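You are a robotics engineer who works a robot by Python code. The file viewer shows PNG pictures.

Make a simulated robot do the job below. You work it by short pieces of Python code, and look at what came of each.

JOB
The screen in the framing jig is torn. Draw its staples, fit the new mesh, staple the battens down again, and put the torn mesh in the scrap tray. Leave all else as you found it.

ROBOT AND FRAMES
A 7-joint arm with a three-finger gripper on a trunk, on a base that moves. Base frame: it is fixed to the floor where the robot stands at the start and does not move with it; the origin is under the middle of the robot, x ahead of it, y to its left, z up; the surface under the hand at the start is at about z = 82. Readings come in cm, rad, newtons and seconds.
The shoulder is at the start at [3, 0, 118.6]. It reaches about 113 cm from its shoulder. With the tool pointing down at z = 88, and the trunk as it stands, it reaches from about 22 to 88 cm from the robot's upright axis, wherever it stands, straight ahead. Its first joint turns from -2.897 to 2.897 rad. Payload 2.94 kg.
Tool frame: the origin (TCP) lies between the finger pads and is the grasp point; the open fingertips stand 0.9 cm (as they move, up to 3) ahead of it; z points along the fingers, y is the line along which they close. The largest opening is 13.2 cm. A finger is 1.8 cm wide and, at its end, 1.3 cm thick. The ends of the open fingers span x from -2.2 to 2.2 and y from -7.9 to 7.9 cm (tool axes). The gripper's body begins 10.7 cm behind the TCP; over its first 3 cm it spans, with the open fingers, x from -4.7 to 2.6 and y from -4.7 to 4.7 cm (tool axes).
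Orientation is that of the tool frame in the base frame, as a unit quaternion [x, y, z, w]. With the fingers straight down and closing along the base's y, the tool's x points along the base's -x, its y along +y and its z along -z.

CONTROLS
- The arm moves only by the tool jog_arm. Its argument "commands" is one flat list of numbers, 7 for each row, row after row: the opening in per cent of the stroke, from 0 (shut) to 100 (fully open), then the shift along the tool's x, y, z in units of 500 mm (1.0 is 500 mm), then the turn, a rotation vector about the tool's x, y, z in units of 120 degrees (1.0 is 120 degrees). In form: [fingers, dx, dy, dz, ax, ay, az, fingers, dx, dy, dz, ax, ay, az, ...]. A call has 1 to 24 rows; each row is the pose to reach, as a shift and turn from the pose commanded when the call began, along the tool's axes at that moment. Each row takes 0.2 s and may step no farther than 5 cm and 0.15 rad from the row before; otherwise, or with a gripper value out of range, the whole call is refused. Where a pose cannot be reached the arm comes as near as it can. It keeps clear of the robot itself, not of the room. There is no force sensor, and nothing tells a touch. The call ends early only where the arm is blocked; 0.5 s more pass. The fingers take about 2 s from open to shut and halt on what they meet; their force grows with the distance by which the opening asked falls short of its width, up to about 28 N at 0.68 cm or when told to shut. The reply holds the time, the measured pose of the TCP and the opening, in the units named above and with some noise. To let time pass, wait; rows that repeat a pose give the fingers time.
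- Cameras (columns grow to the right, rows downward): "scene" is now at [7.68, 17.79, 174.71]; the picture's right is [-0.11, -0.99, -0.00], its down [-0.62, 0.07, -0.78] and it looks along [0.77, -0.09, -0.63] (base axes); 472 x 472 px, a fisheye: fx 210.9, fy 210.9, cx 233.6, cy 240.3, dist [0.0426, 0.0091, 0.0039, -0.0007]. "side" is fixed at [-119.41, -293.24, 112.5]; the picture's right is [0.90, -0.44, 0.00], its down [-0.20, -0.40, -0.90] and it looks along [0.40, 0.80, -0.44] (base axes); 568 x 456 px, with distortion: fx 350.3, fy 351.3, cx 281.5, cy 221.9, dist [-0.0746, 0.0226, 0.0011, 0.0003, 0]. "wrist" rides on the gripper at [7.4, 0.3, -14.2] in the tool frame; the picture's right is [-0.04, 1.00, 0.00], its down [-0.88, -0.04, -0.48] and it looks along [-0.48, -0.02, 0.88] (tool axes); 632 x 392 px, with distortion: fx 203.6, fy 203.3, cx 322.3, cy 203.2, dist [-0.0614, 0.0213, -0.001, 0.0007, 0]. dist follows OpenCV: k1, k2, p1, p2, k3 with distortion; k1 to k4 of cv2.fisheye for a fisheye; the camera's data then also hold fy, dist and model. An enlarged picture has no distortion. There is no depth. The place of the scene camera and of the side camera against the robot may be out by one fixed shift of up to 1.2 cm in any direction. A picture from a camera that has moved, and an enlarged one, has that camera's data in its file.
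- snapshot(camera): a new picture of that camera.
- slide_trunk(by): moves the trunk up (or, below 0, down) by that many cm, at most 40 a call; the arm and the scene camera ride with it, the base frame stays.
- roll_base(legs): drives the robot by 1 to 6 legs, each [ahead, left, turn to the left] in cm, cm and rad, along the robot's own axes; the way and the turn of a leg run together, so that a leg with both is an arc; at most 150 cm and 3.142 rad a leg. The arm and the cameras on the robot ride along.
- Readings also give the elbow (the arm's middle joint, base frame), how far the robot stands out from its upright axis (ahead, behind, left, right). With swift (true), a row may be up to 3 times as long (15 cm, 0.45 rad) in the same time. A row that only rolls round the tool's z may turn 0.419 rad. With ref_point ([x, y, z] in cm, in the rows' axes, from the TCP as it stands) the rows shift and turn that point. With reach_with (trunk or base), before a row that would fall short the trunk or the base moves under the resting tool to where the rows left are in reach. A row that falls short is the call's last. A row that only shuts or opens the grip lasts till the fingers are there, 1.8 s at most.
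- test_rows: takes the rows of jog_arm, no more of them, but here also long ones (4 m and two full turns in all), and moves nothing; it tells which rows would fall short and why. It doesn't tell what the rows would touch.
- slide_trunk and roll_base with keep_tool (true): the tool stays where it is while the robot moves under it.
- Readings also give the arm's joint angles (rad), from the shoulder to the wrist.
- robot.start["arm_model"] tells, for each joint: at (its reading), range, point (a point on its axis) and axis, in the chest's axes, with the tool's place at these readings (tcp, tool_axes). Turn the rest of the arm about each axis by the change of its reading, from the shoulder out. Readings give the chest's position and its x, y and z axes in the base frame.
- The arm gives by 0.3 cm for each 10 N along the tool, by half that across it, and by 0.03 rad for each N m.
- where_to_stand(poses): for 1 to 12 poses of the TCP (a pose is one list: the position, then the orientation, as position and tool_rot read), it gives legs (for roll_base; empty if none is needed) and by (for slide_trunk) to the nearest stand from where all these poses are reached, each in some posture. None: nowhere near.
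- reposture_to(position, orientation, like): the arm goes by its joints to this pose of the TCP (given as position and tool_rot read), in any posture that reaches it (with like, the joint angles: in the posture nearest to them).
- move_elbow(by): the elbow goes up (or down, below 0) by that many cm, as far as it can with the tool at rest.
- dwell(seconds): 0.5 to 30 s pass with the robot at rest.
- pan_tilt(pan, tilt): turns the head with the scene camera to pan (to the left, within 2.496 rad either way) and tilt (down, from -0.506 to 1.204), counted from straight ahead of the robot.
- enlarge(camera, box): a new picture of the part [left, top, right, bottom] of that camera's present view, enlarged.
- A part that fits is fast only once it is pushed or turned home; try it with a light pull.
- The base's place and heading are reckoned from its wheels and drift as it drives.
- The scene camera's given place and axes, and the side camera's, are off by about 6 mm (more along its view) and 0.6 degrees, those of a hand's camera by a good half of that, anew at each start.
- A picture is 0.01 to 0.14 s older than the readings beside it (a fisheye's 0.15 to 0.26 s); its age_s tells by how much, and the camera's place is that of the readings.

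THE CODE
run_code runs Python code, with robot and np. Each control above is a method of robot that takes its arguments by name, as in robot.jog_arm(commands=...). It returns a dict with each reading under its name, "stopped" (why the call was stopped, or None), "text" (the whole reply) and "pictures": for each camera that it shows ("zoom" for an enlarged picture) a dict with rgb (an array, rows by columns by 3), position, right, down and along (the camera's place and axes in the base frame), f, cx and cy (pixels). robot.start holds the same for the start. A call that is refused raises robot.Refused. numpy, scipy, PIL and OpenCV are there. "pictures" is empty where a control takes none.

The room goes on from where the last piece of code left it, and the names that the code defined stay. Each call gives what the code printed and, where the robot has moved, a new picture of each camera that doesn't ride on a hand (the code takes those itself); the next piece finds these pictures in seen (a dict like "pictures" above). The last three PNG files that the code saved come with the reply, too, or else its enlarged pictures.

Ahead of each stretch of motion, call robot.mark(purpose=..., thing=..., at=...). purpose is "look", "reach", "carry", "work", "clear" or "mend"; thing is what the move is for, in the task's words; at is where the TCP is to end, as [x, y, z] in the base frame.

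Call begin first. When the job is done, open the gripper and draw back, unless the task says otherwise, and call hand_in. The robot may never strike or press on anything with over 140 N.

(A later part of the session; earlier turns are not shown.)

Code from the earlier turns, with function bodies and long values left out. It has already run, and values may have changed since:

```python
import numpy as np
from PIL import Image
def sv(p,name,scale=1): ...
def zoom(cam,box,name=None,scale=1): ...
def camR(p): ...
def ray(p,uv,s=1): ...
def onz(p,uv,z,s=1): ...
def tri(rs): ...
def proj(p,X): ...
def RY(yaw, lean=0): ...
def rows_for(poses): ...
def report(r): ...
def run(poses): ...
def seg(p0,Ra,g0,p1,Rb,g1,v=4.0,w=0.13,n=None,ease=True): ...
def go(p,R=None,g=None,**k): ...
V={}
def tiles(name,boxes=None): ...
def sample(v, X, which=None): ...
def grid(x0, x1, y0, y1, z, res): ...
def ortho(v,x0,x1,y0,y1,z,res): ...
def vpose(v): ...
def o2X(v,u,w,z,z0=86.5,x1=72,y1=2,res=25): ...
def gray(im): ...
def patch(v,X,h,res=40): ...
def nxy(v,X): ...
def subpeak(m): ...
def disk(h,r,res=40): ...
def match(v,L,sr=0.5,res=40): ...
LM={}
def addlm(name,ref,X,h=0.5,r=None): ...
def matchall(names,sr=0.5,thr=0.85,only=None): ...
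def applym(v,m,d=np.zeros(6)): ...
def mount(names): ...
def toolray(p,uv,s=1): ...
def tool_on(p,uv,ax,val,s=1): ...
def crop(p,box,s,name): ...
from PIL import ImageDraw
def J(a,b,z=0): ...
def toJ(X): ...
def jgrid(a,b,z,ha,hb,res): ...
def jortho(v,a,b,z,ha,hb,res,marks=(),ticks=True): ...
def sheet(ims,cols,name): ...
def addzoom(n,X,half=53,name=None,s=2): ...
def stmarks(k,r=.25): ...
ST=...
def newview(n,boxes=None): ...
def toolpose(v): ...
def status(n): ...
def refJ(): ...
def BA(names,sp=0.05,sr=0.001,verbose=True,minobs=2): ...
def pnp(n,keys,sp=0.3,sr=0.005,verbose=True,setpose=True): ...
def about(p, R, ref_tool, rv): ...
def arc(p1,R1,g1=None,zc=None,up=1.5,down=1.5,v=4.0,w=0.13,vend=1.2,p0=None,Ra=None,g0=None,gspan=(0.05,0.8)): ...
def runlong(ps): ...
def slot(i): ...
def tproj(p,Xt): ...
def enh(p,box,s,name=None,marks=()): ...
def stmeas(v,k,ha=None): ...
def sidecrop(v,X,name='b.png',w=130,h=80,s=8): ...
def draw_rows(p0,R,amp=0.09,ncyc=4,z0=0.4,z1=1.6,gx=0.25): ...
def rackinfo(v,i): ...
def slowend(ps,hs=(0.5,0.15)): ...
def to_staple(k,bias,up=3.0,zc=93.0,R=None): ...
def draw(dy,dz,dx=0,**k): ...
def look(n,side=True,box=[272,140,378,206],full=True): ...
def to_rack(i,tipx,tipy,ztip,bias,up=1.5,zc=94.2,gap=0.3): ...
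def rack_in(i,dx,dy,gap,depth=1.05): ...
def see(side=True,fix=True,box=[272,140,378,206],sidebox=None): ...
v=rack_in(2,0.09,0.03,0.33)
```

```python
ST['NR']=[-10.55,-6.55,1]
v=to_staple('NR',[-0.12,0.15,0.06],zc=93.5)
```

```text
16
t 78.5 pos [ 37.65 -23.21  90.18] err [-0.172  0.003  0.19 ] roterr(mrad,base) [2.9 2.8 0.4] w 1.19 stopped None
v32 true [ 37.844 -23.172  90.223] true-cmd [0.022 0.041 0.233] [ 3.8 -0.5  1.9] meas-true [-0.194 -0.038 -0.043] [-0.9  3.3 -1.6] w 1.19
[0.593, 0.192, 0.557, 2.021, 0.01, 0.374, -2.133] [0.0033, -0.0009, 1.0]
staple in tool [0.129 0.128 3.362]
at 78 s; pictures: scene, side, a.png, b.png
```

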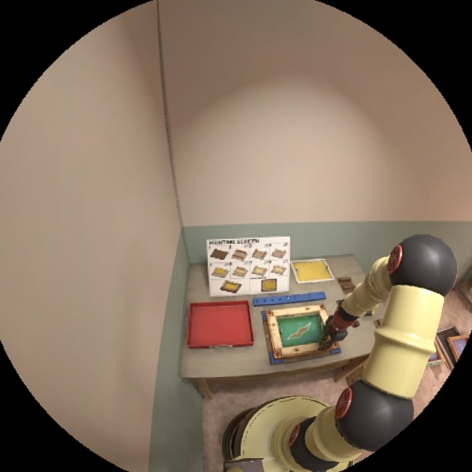

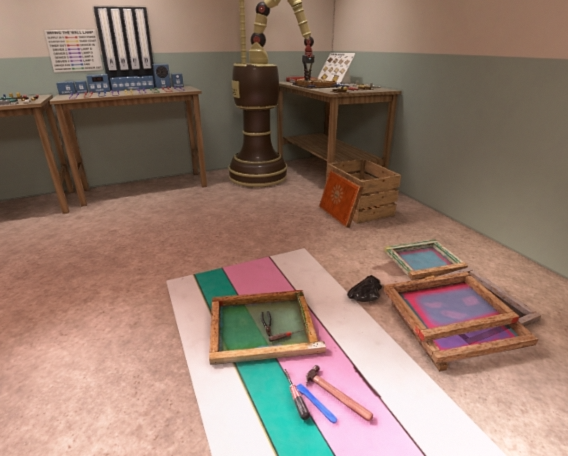

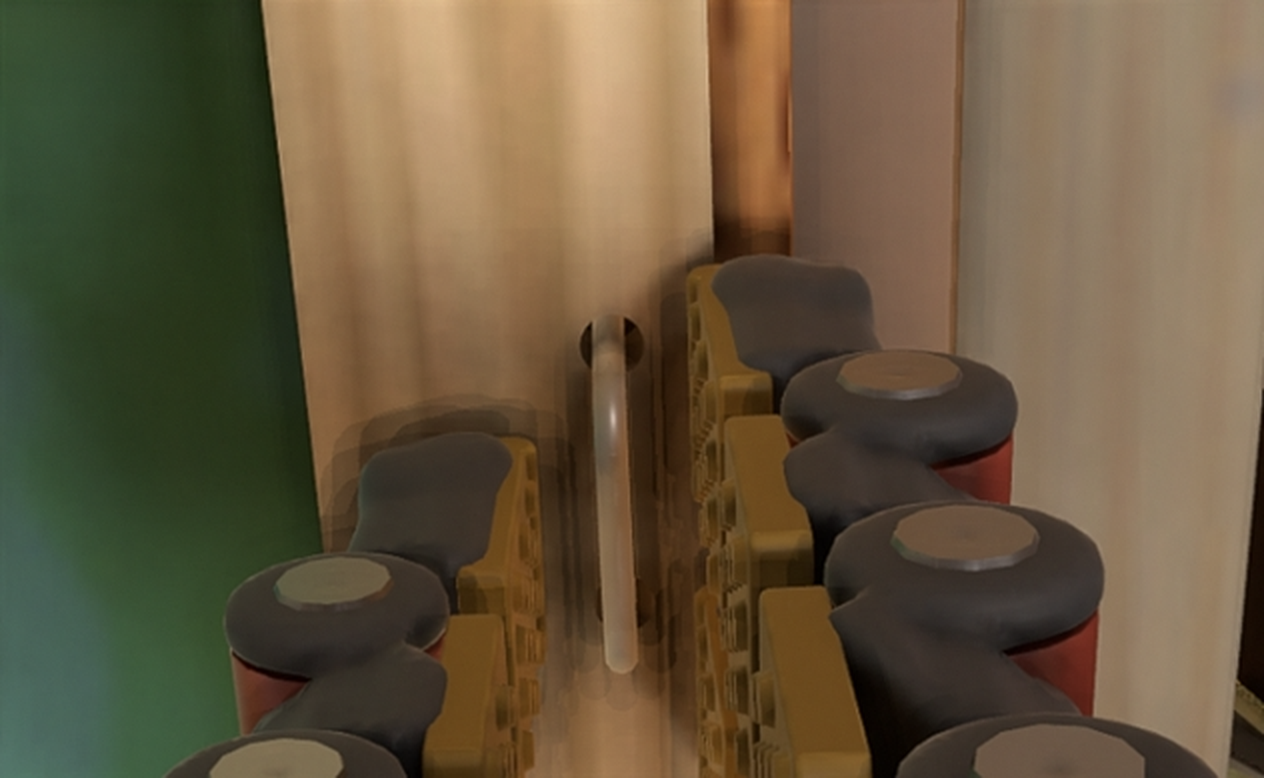

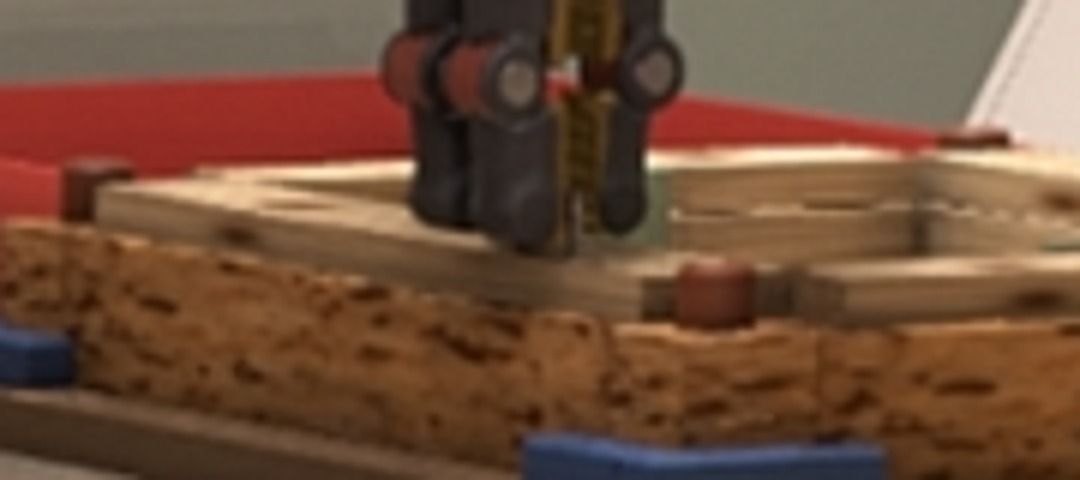

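```python
v=draw(0.0,-0.15,amp=0.1,ncyc=3,z1=1.45,gx=0.2)
```

```text
t 83.0 pos [ 37.68 -22.78  91.39] err [-0.142  0.433  0.1  ] roterr(mrad,base) [ 0.1  2.8 -2.5] w 0.24 stopped None
v33 true [ 37.864 -22.706  91.44 ] true-cmd [0.042 0.507 0.15 ] [ 3.7  1.6 -2.3] meas-true [-0.184 -0.074 -0.05 ] [-3.6  1.3 -0.2] w 0.24
[0.586, 0.213, 0.469, 2.077, 0.003, 0.38, -2.117] [0.0032, -0.0008, 1.0]
at 83 s; pictures: scene, side, a.png, b.png
```

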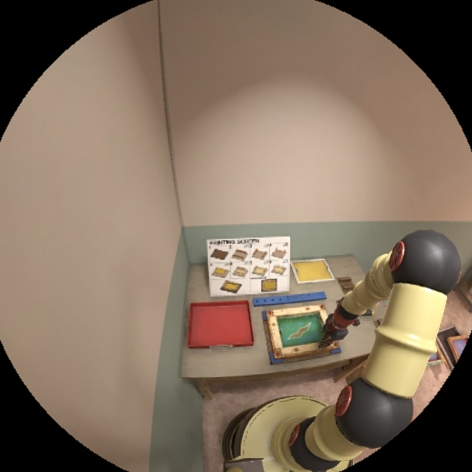

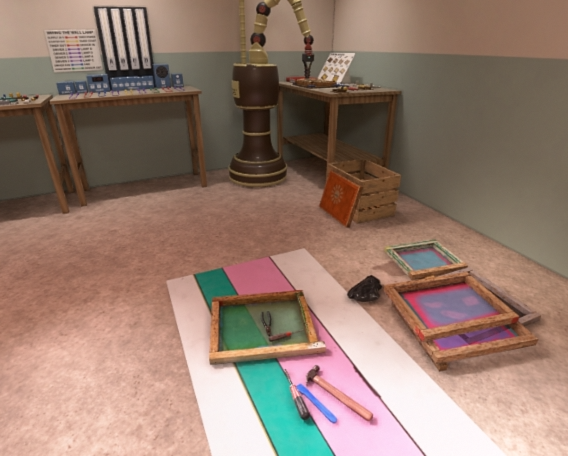

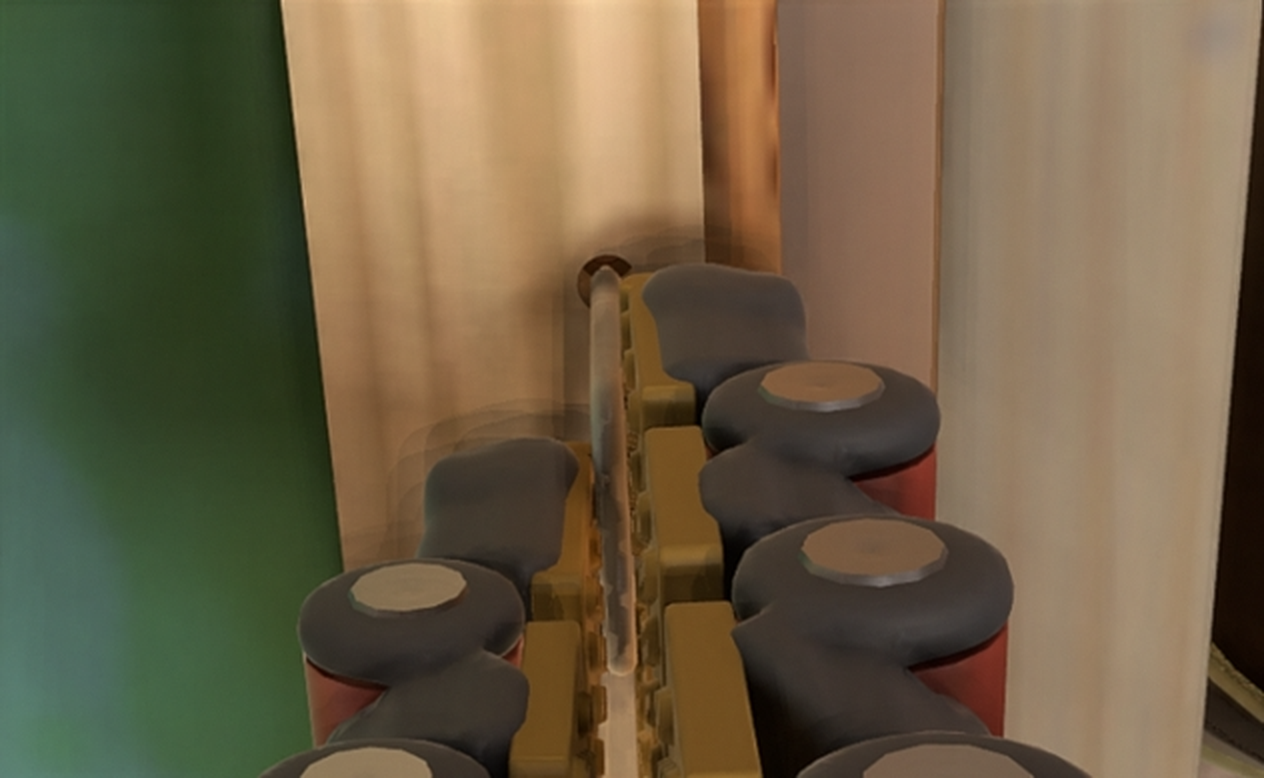

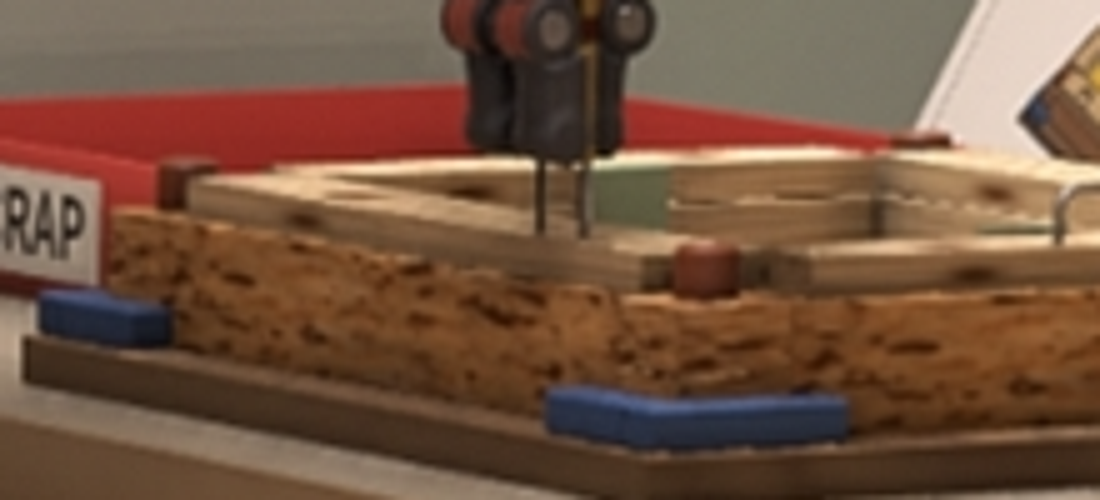

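```python
t=tool_on(v['t'][0],(606,266),2,5.3,2);print(t)
v=to_rack(4,t[0],t[1],5.3,[-0.15,0.27,0.11],up=1.9,zc=95.0)
```

```text
[ 1.353 -0.023  5.3  ]
19
t 87.0 pos [ 67.75 -32.05  88.8 ] err [-0.104  0.17   0.065] roterr(mrad,base) [ 2. -0.  2.] w 0.24 stopped None
v34 true [ 67.623 -31.992  88.855] true-cmd [-0.231  0.228  0.121] [-0.8  1.4  1.3] meas-true [ 0.127 -0.058 -0.055] [ 2.8 -1.4  0.7] w 0.24
[0.461, 0.831, 0.239, 1.236, 0.0, 0.831, -0.424] [0.006, -0.0018, 1.0]
rn4 [1.266 0.028 5.613]
rf4 [-0.934  0.027  5.609]
at 87 s; pictures: scene, side, a.png, b.png
```

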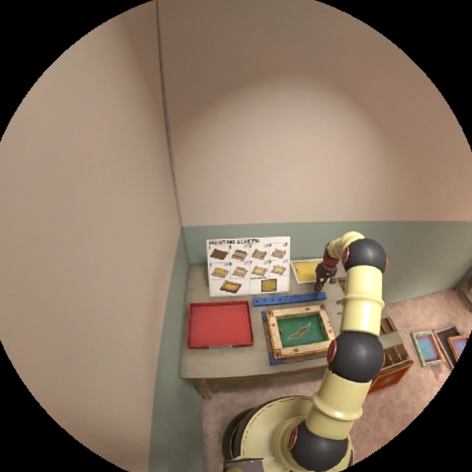

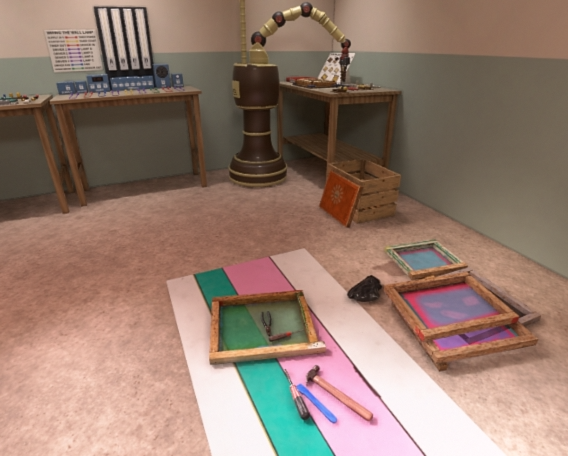

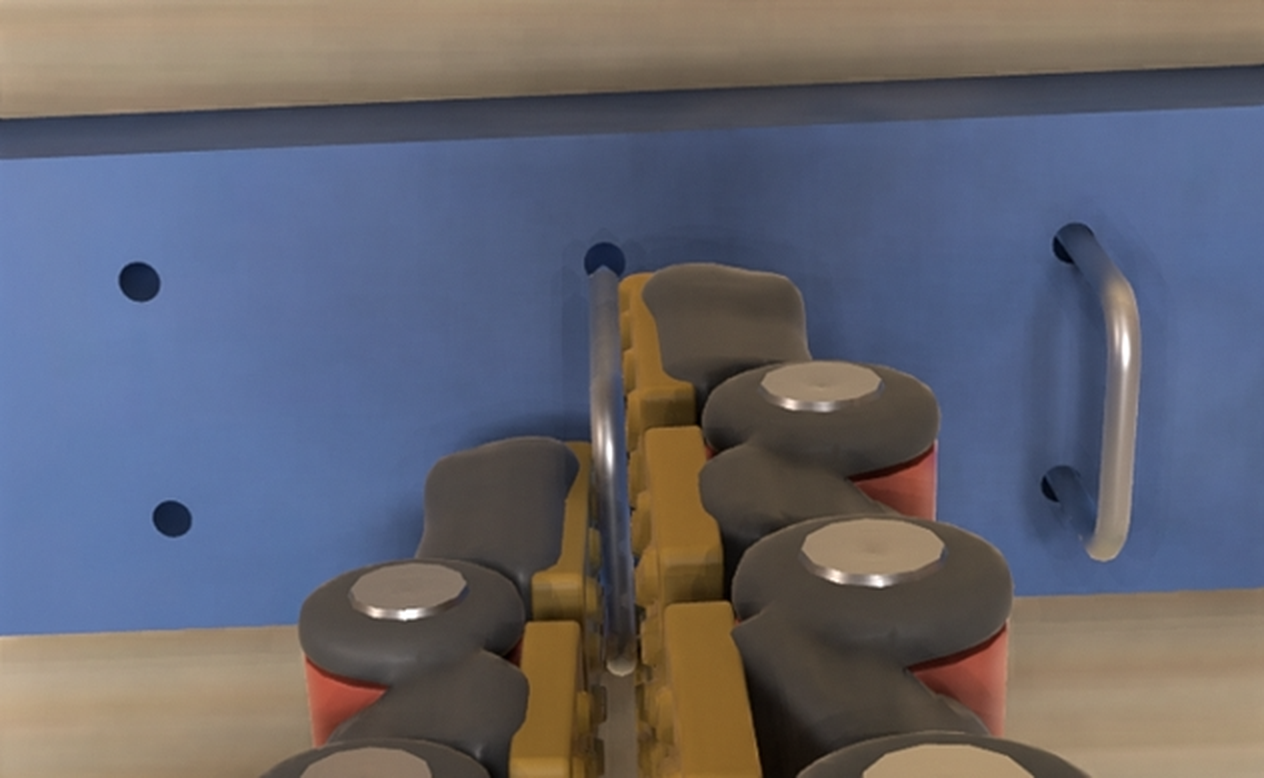

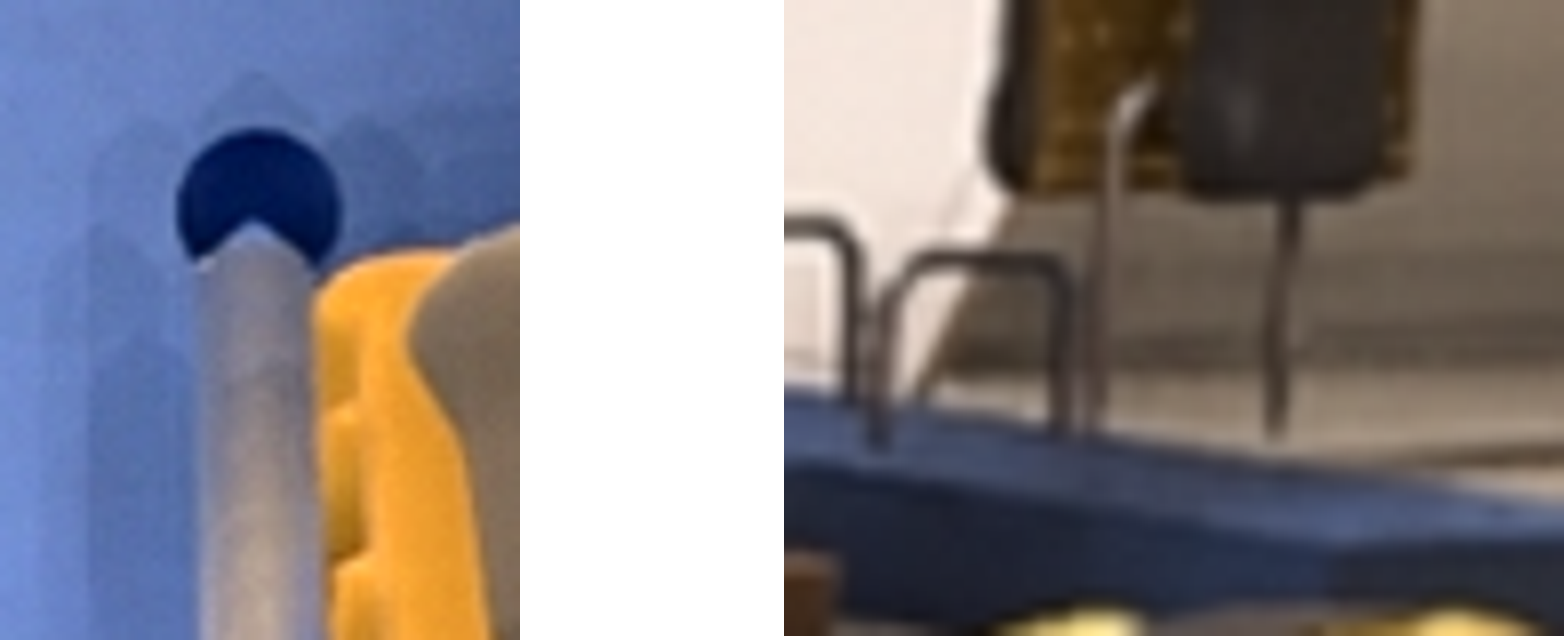

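```python
v=rack_in(4,-0.03,-0.02,0.3)
```

```text
t 87.8 pos [ 67.87 -31.95  88.14] err [-0.013  0.291  0.105] roterr(mrad,base) [2. 2. 2.] w 0.24 stopped None
v35 true [ 67.673 -31.892  88.063] true-cmd [-0.21   0.35   0.028] [0.7 3.  4. ] meas-true [ 0.197 -0.058  0.077] [ 1.4 -1.  -2. ] w 0.24
[0.461, 0.845, 0.239, 1.227, 0.0, 0.826, -0.422] [0.0058, -0.0017, 1.0]
hole in tool [ 1.306 -0.078  4.823] ok True
t 89.1 pos [ 67.97 -32.09  87.54] err [0.087 0.151 0.155] roterr(mrad,base) [2.1 4.  2. ] w 1.18 stopped None
v36 true [ 67.816 -31.814  87.48 ] true-cmd [-0.067  0.427  0.095] [1.5 3.3 2.1] meas-true [ 0.154 -0.276  0.06 ] [ 0.6  0.7 -0.1] w 1.18
[0.461, 0.855, 0.241, 1.22, 0.0, 0.824, -0.422] [0.0059, -0.0017, 1.0]
rn4 [ 1.446 -0.166  4.24 ]
rf4 [-0.754 -0.169  4.232]
at 89 s; pictures: scene, side, a.png, b.png
```

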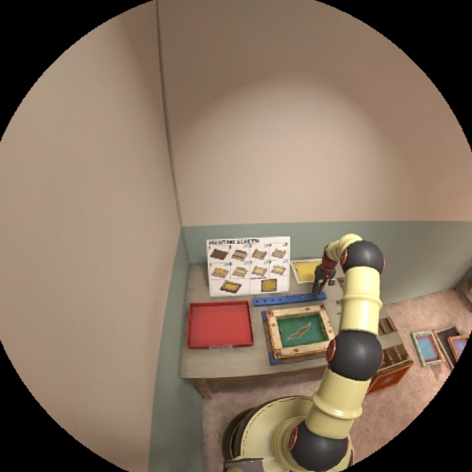

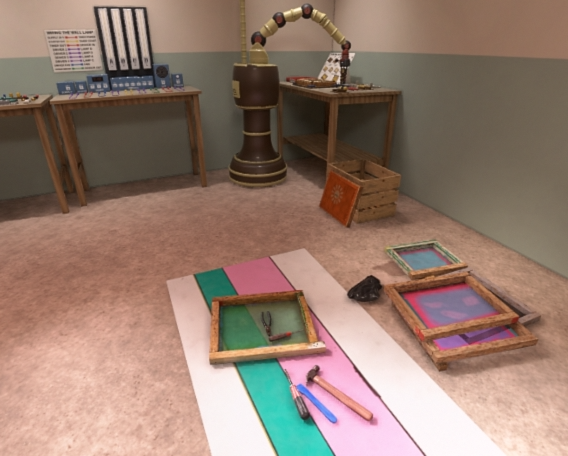

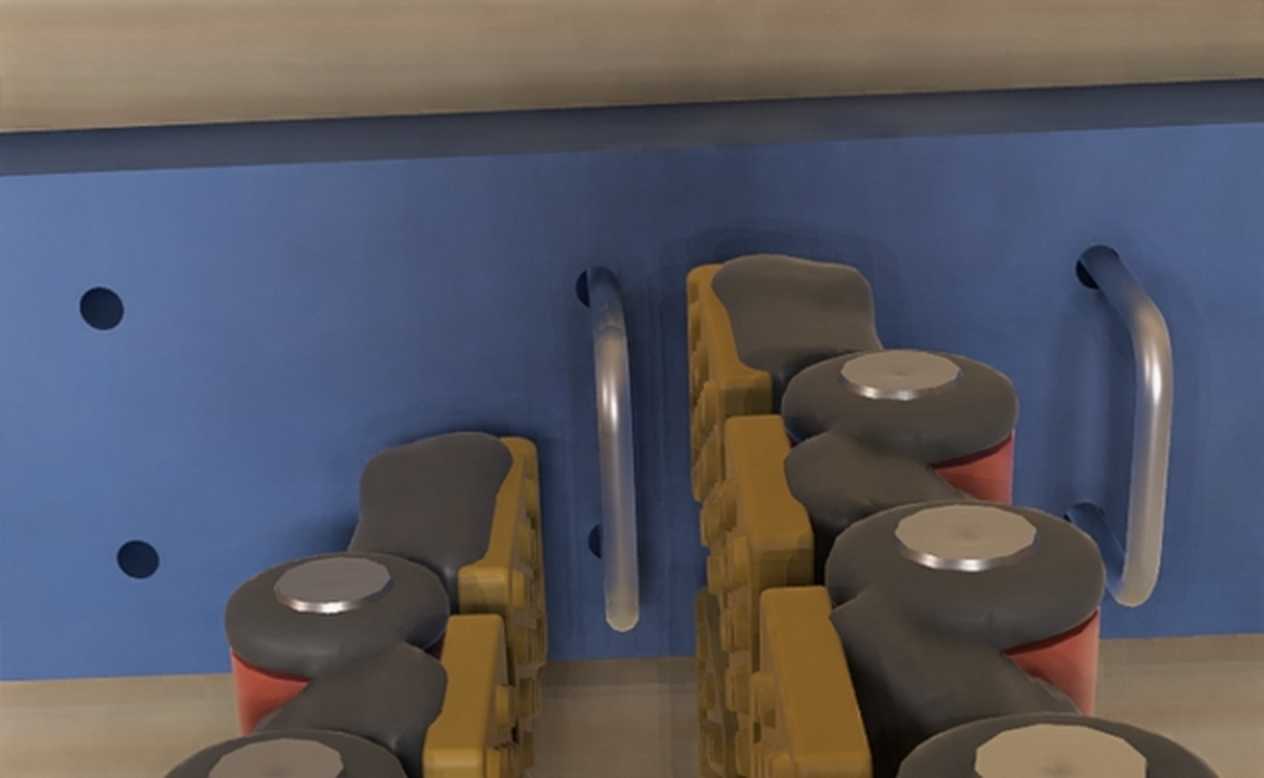

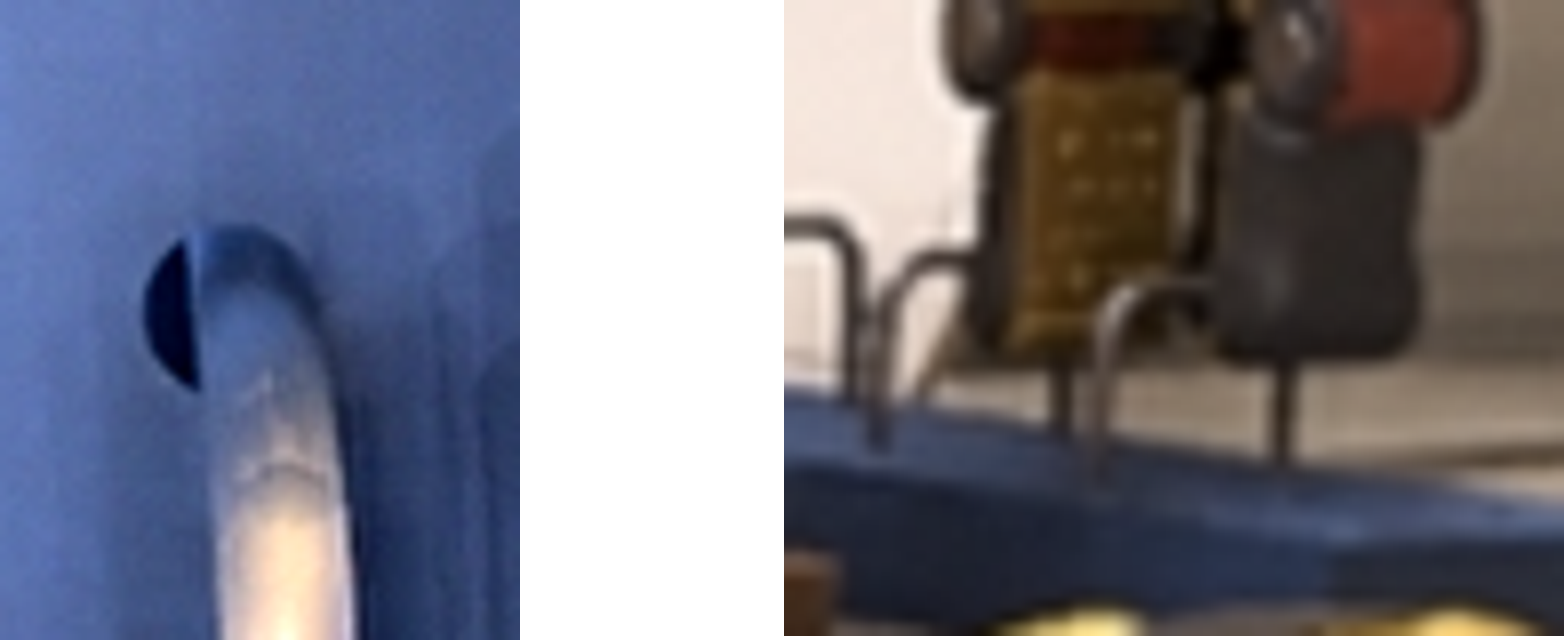

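```python
m=match(v,LM['frFR'],0.5);d=toJ(m[3])-toJ(LM['frFR']['X']);print(m[1],d)
ST['R']=[0.0+np.clip(d[0],-.2,.2),-13.53+np.clip(d[1],-.2,.2),0]
v=to_staple('R',[-0.12,0.25,0.1],zc=93.0)
```

```text
0.88578767 [-0.008  0.156  0.   ]
9
t 91.3 pos [ 48.39 -30.5   89.91] err [ 0.075  0.262 -0.04 ] roterr(mrad,base) [2. 2. 2.] w 1.18 stopped None
v37 pnp d [0.094 0.054 0.017] [ 0.208 -0.438  0.812] n 3 rms 0.04
v37 true [ 48.347 -30.393  89.838] true-cmd [ 0.032  0.369 -0.112] [3.2 2.9 3.7] meas-true [ 0.043 -0.107  0.072] [-1.2 -1.  -1.7] w 1.18
[0.595, 0.438, 0.433, 1.723, 0.003, 0.548, -0.562] [0.0039, -0.0012, 1.0]
staple in tool [ 0.359 -0.153  2.979]
at 91 s; pictures: scene, side, a.png, b.png
```

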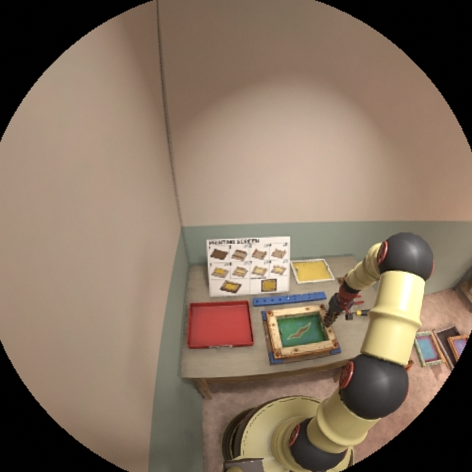

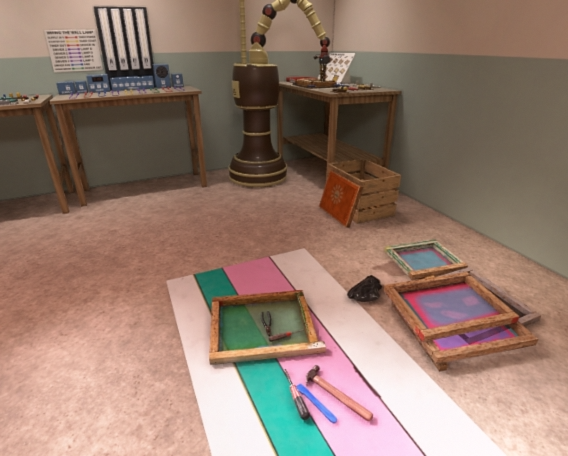

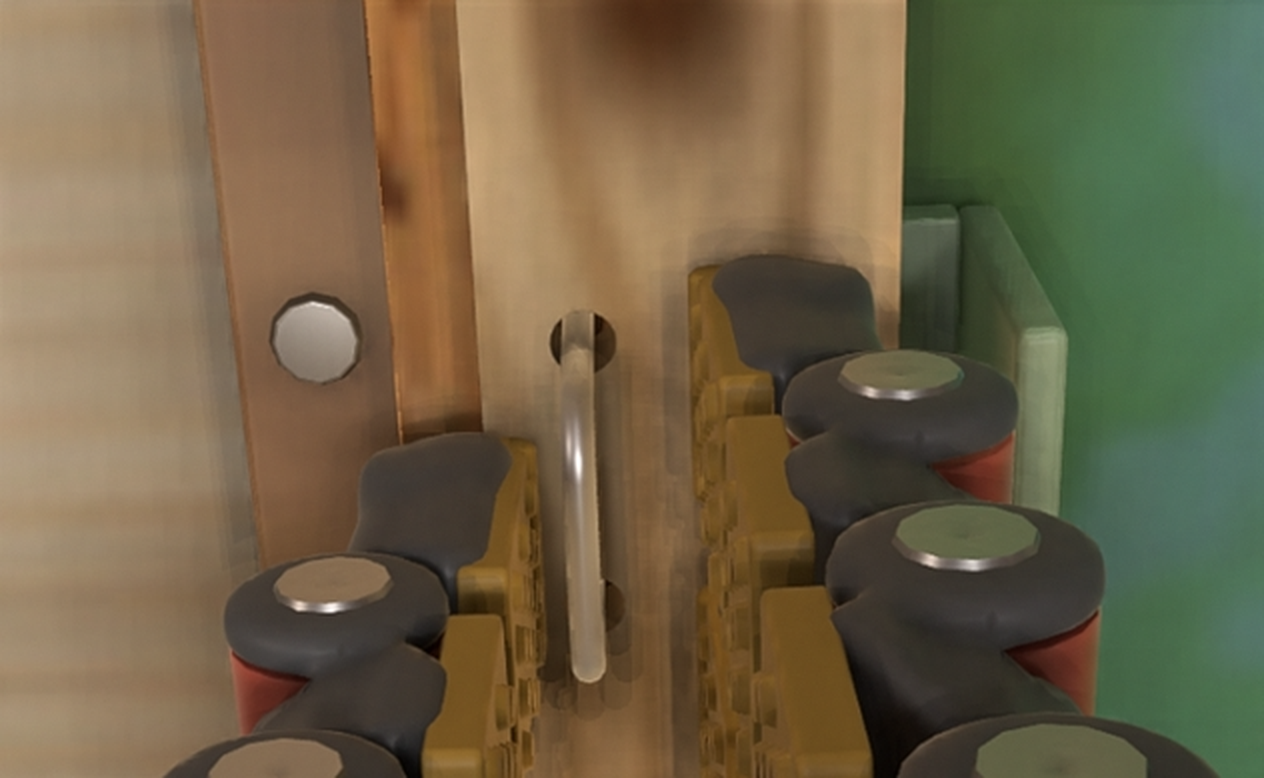

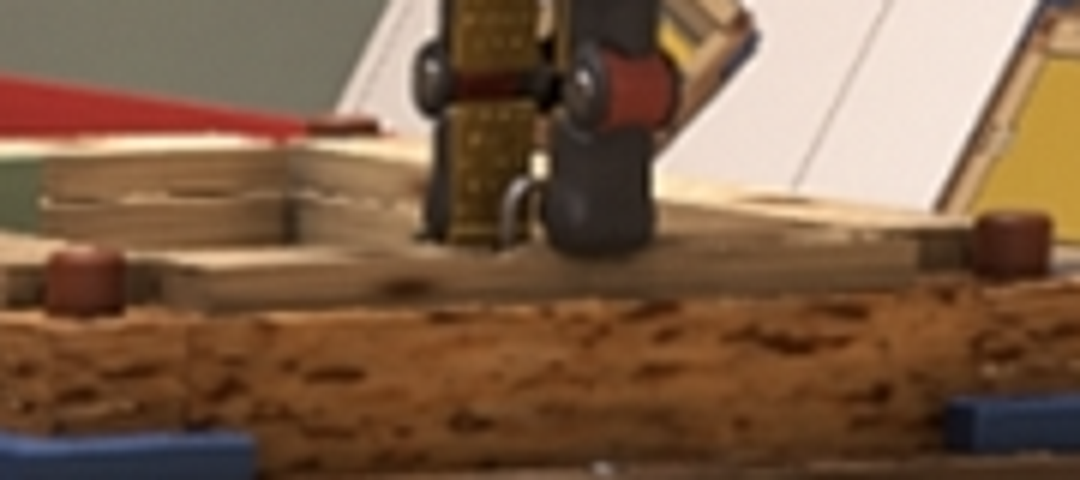

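```python
v=draw(-0.2,0.12,amp=0.1,ncyc=3,z1=1.45,gx=0.3)
```

```text
t 95.5 pos [ 48.29 -30.86  91.61] err [-0.017  0.102  0.09 ] roterr(mrad,base) [-2.  2. -4.] w 0.25 stopped None
v38 true [ 48.165 -30.832  91.696] true-cmd [-0.142  0.13   0.176] [-0.   1.1 -1.6] meas-true [ 0.125 -0.028 -0.086] [-1.9  0.9 -2.5] w 0.25
[0.602, 0.424, 0.389, 1.758, 0.0, 0.567, -0.56] [0.0057, -0.0018, 1.0]
at 95 s; pictures: scene, side, a.png, b.png
```

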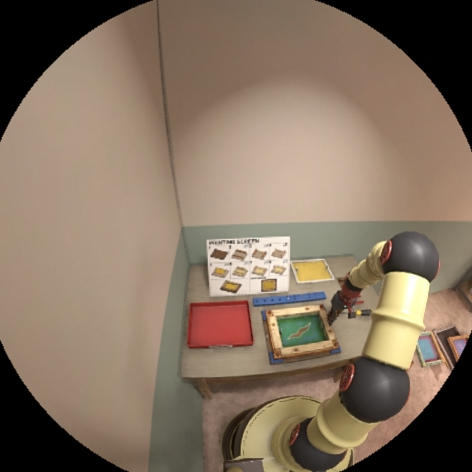

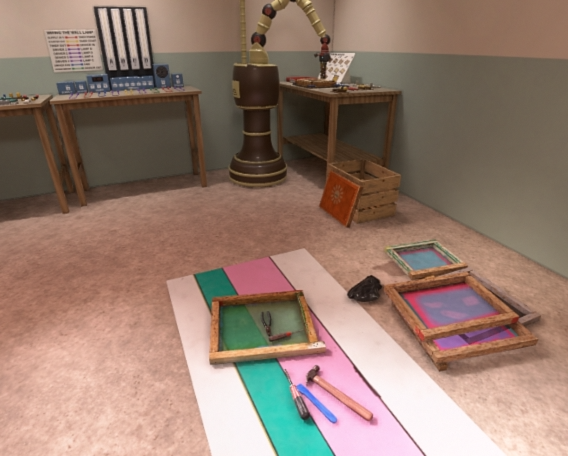

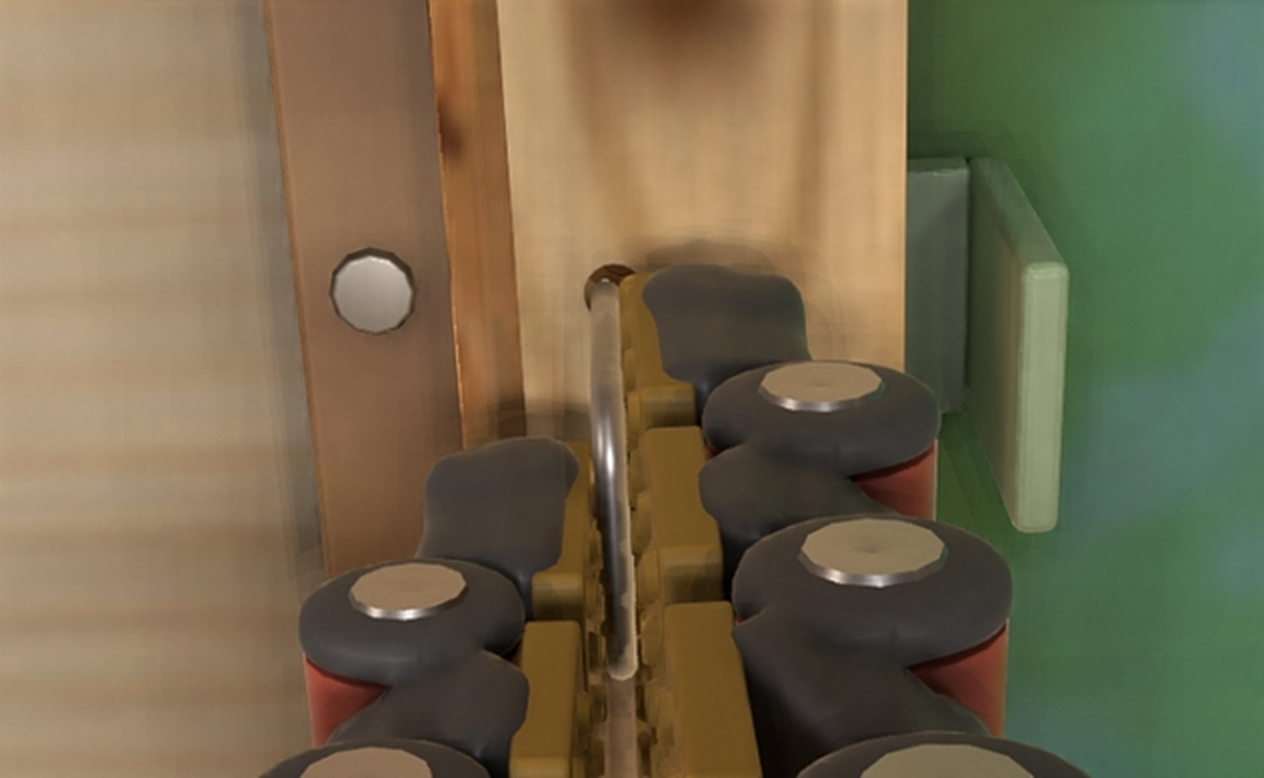

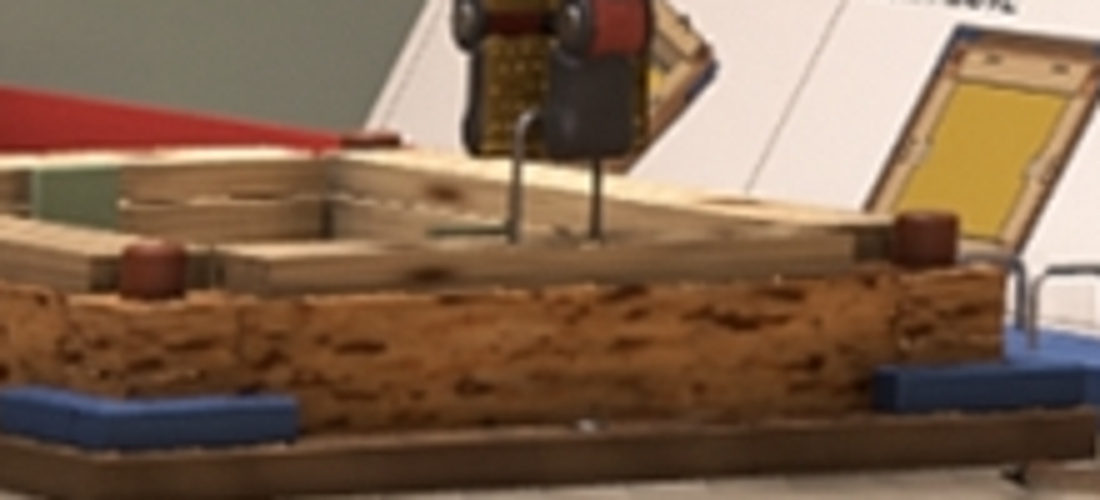

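```python
def extra(v,Xs,half=80):
    for X in Xs:
        u,w=proj(v['full'],X)[0]
        c=(np.array(X)-v['full']['position'])@camR(v['full'])
        if c[2]>0 and abs(c[0]/c[2])<1.9 and -40<u<672 and -30<w<400:
            hh=half*0.62;u=np.clip(u,half,632-half);w=np.clip(w,hh,392-hh)
            v['t'].append(zoom('wrist',[int(u-half),int(w-hh),int(u+half),int(w+hh)]))
REST=[[72,-55,83],[41,-63,83],[87,-28,84],[86,-47,84]]
extra(v,REST)
t=tool_on(v['t'][0],(605,280),2,5.3,2);print(t)
v=to_rack(5,t[0],t[1],5.3,[-0.15,0.3,0.1],up=1.8,zc=94.6)
extra(v,REST);sv(v['full'],'c.png',2)
```

```text
[ 1.232 -0.036  5.3  ]
12
t 98.0 pos [ 67.45 -36.03  89.08] err [-0.125  0.193  0.335] roterr(mrad,base) [ 4.  -2.1 -0. ] w 0.25 stopped None
v39 true [ 67.333 -36.1    88.911] true-cmd [-0.242  0.122  0.166] [ 1.  -0.9 -3.4] meas-true [0.117 0.07  0.169] [ 3.  -1.2  3.3] w 0.25
[0.511, 0.873, 0.22, 1.175, 0.003, 0.869, -0.473] [0.006, -0.0022, 1.0]
rn5 [1.152 0.134 5.665]
rf5 [-1.047  0.144  5.667]
at 98 s; pictures: scene, side, a.png, b.png, c.png
```

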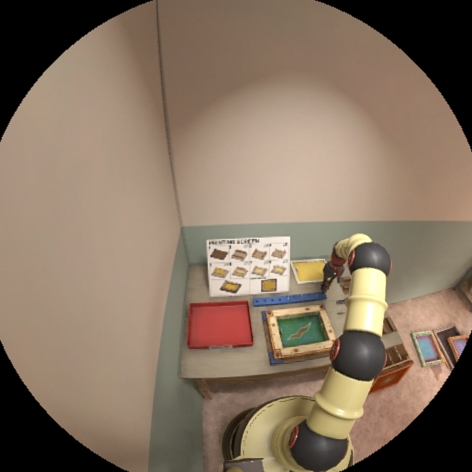

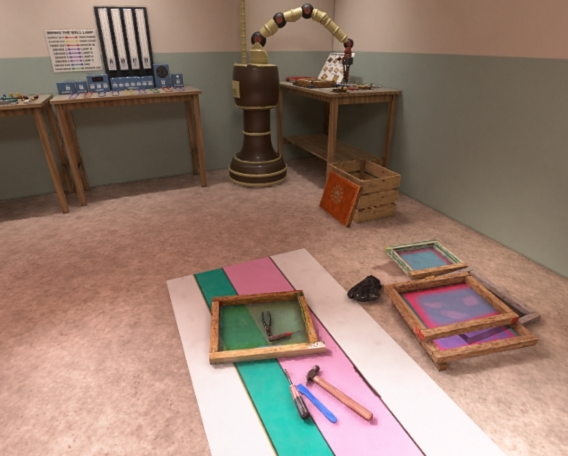

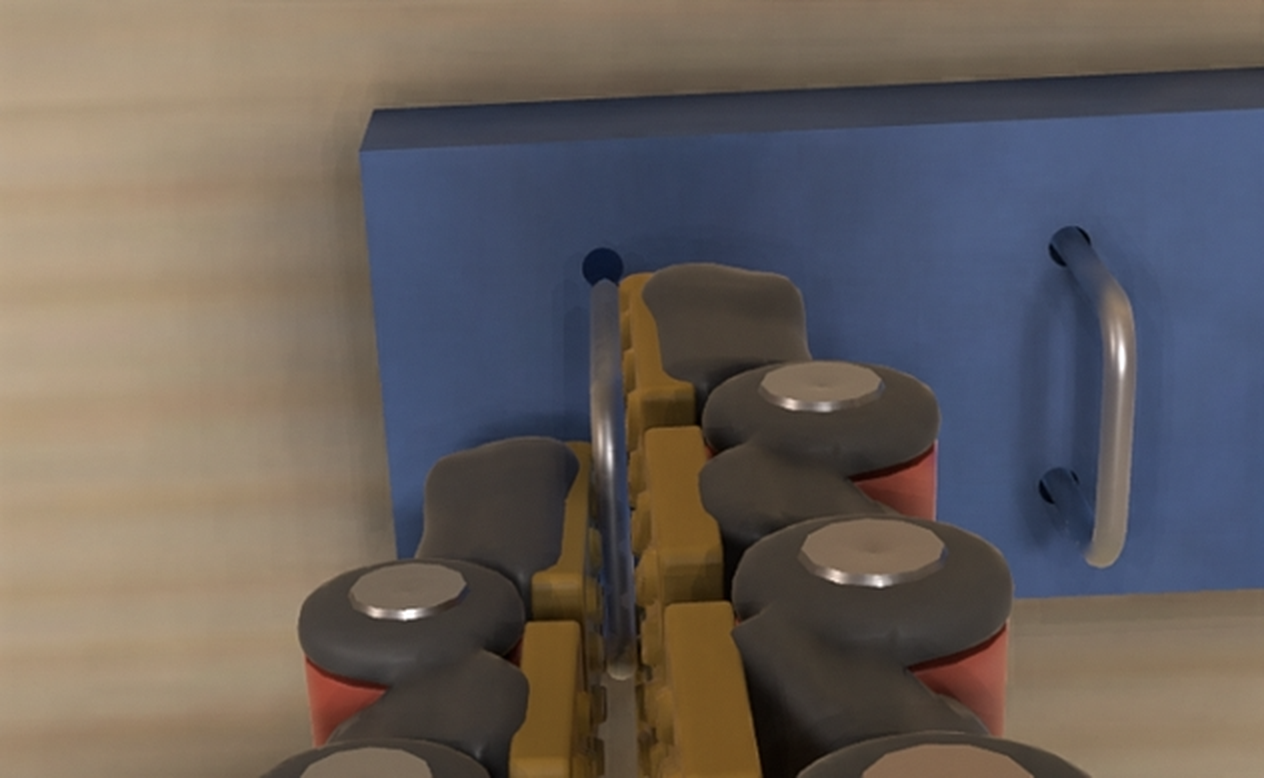

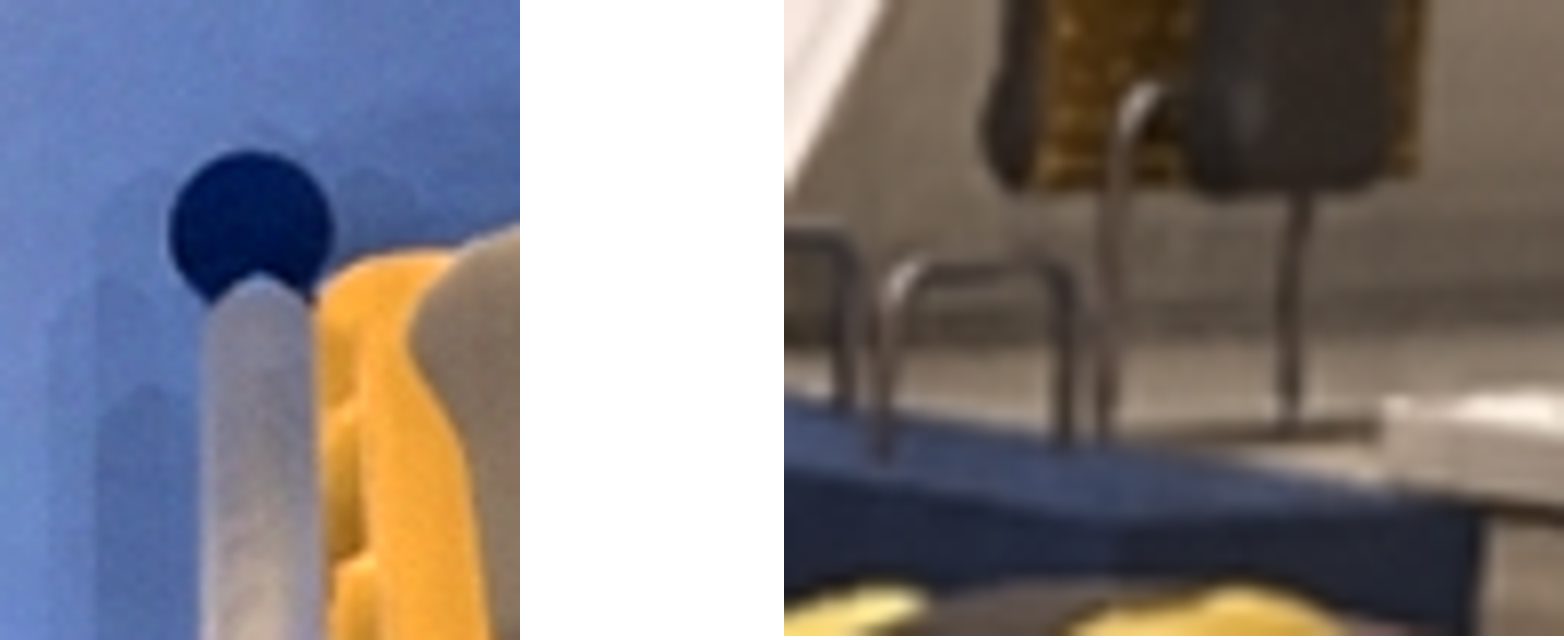

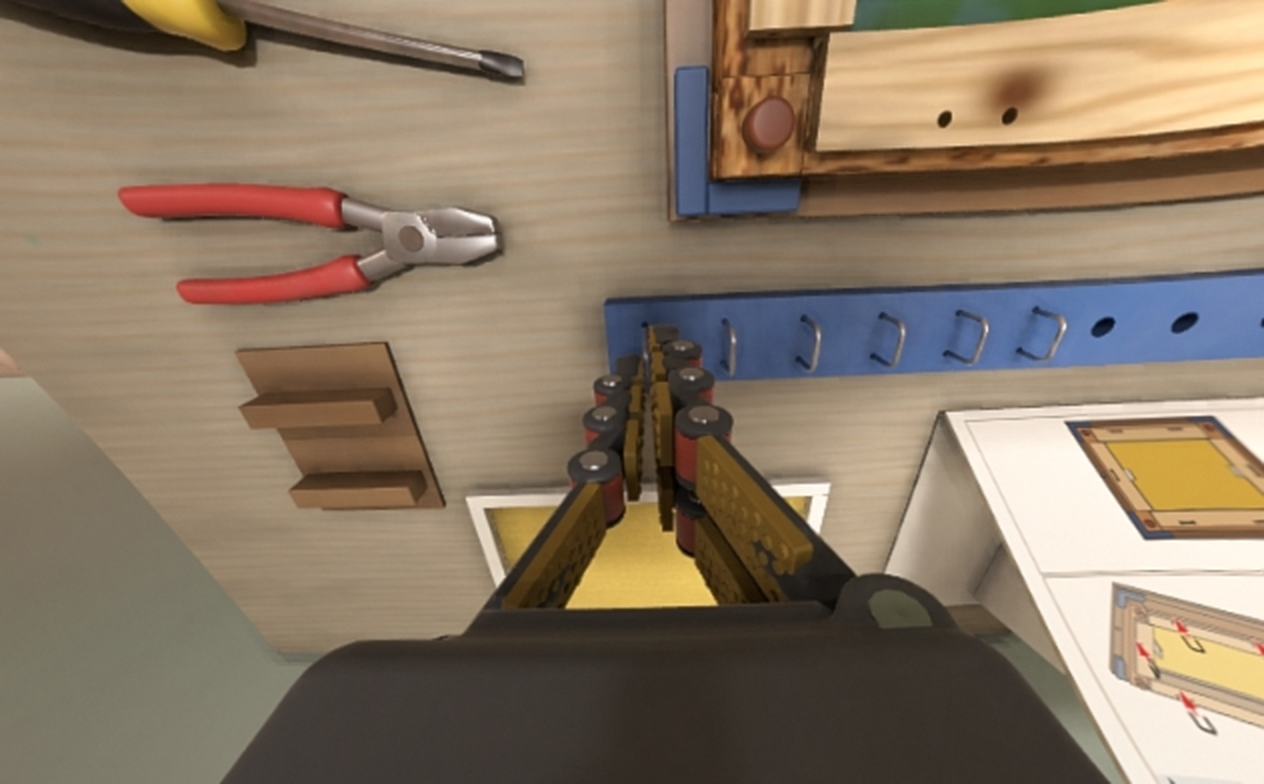

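```python
v=rack_in(5,0.0,-0.02,0.38)
extra(v,REST)
def jo(v,a0,a1,b0,b1,z,res,step=1.0):
    im=jortho(v,(a0+a1)/2,(b0+b1)/2,z,(a1-a0)/2,(b1-b0)/2,res);d=ImageDraw.Draw(im)
    for a in np.arange(np.ceil(a0),a1+1e-6,step):
        w=(a1-a)*res;d.line([0,w,8,w],fill=(0,255,255));d.text((10,w-5),'%g'%a,fill=(0,255,255))
    for b in np.arange(np.ceil(b0),b1+1e-6,step):
        u=(b1-b)*res;d.line([u,0,u,8],fill=(0,255,255));d.text((u-8,10),'%g'%b,fill=(0,255,255))
    return im
sheet([jo(V[n],17,35,-44,-28,84.2,35) for n in('v1','v12','v38','v39')],2,'c.png')
```

```text
t 98.9 pos [ 67.51 -36.2   88.16] err [-0.064  0.043  0.195] roterr(mrad,base) [ 4.  -2.1 -0. ] w 0.25 stopped None
v40 true [ 67.262 -36.148  88.069] true-cmd [-0.312  0.094  0.104] [ 2.6  0.6 -2.1] meas-true [ 0.248 -0.052  0.091] [ 1.4 -2.7  2.1] w 0.25
[0.513, 0.881, 0.223, 1.171, 0.003, 0.86, -0.475] [0.0059, -0.0021, 1.0]
hole in tool [1.075 0.18  4.825] ok True
t 100.0 pos [ 67.37 -36.15  87.61] err [-0.204  0.093  0.295] roterr(mrad,base) [ 6.  -2.1 -0. ] w 1.2 stopped None
v41 true [ 67.461 -35.965  87.458] true-cmd [-0.113  0.278  0.144] [ 2.  -0.7 -1.8] meas-true [-0.091 -0.185  0.152] [ 4.  -1.4  1.8] w 1.2
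[0.513, 0.89, 0.229, 1.168, 0.005, 0.852, -0.475] [0.0058, -0.0021, 1.0]
rn5 [ 1.272 -0.007  4.213]
rf5 [-0.927 -0.001  4.214]
at 100 s; pictures: scene, side, a.png, b.png, c.png
```

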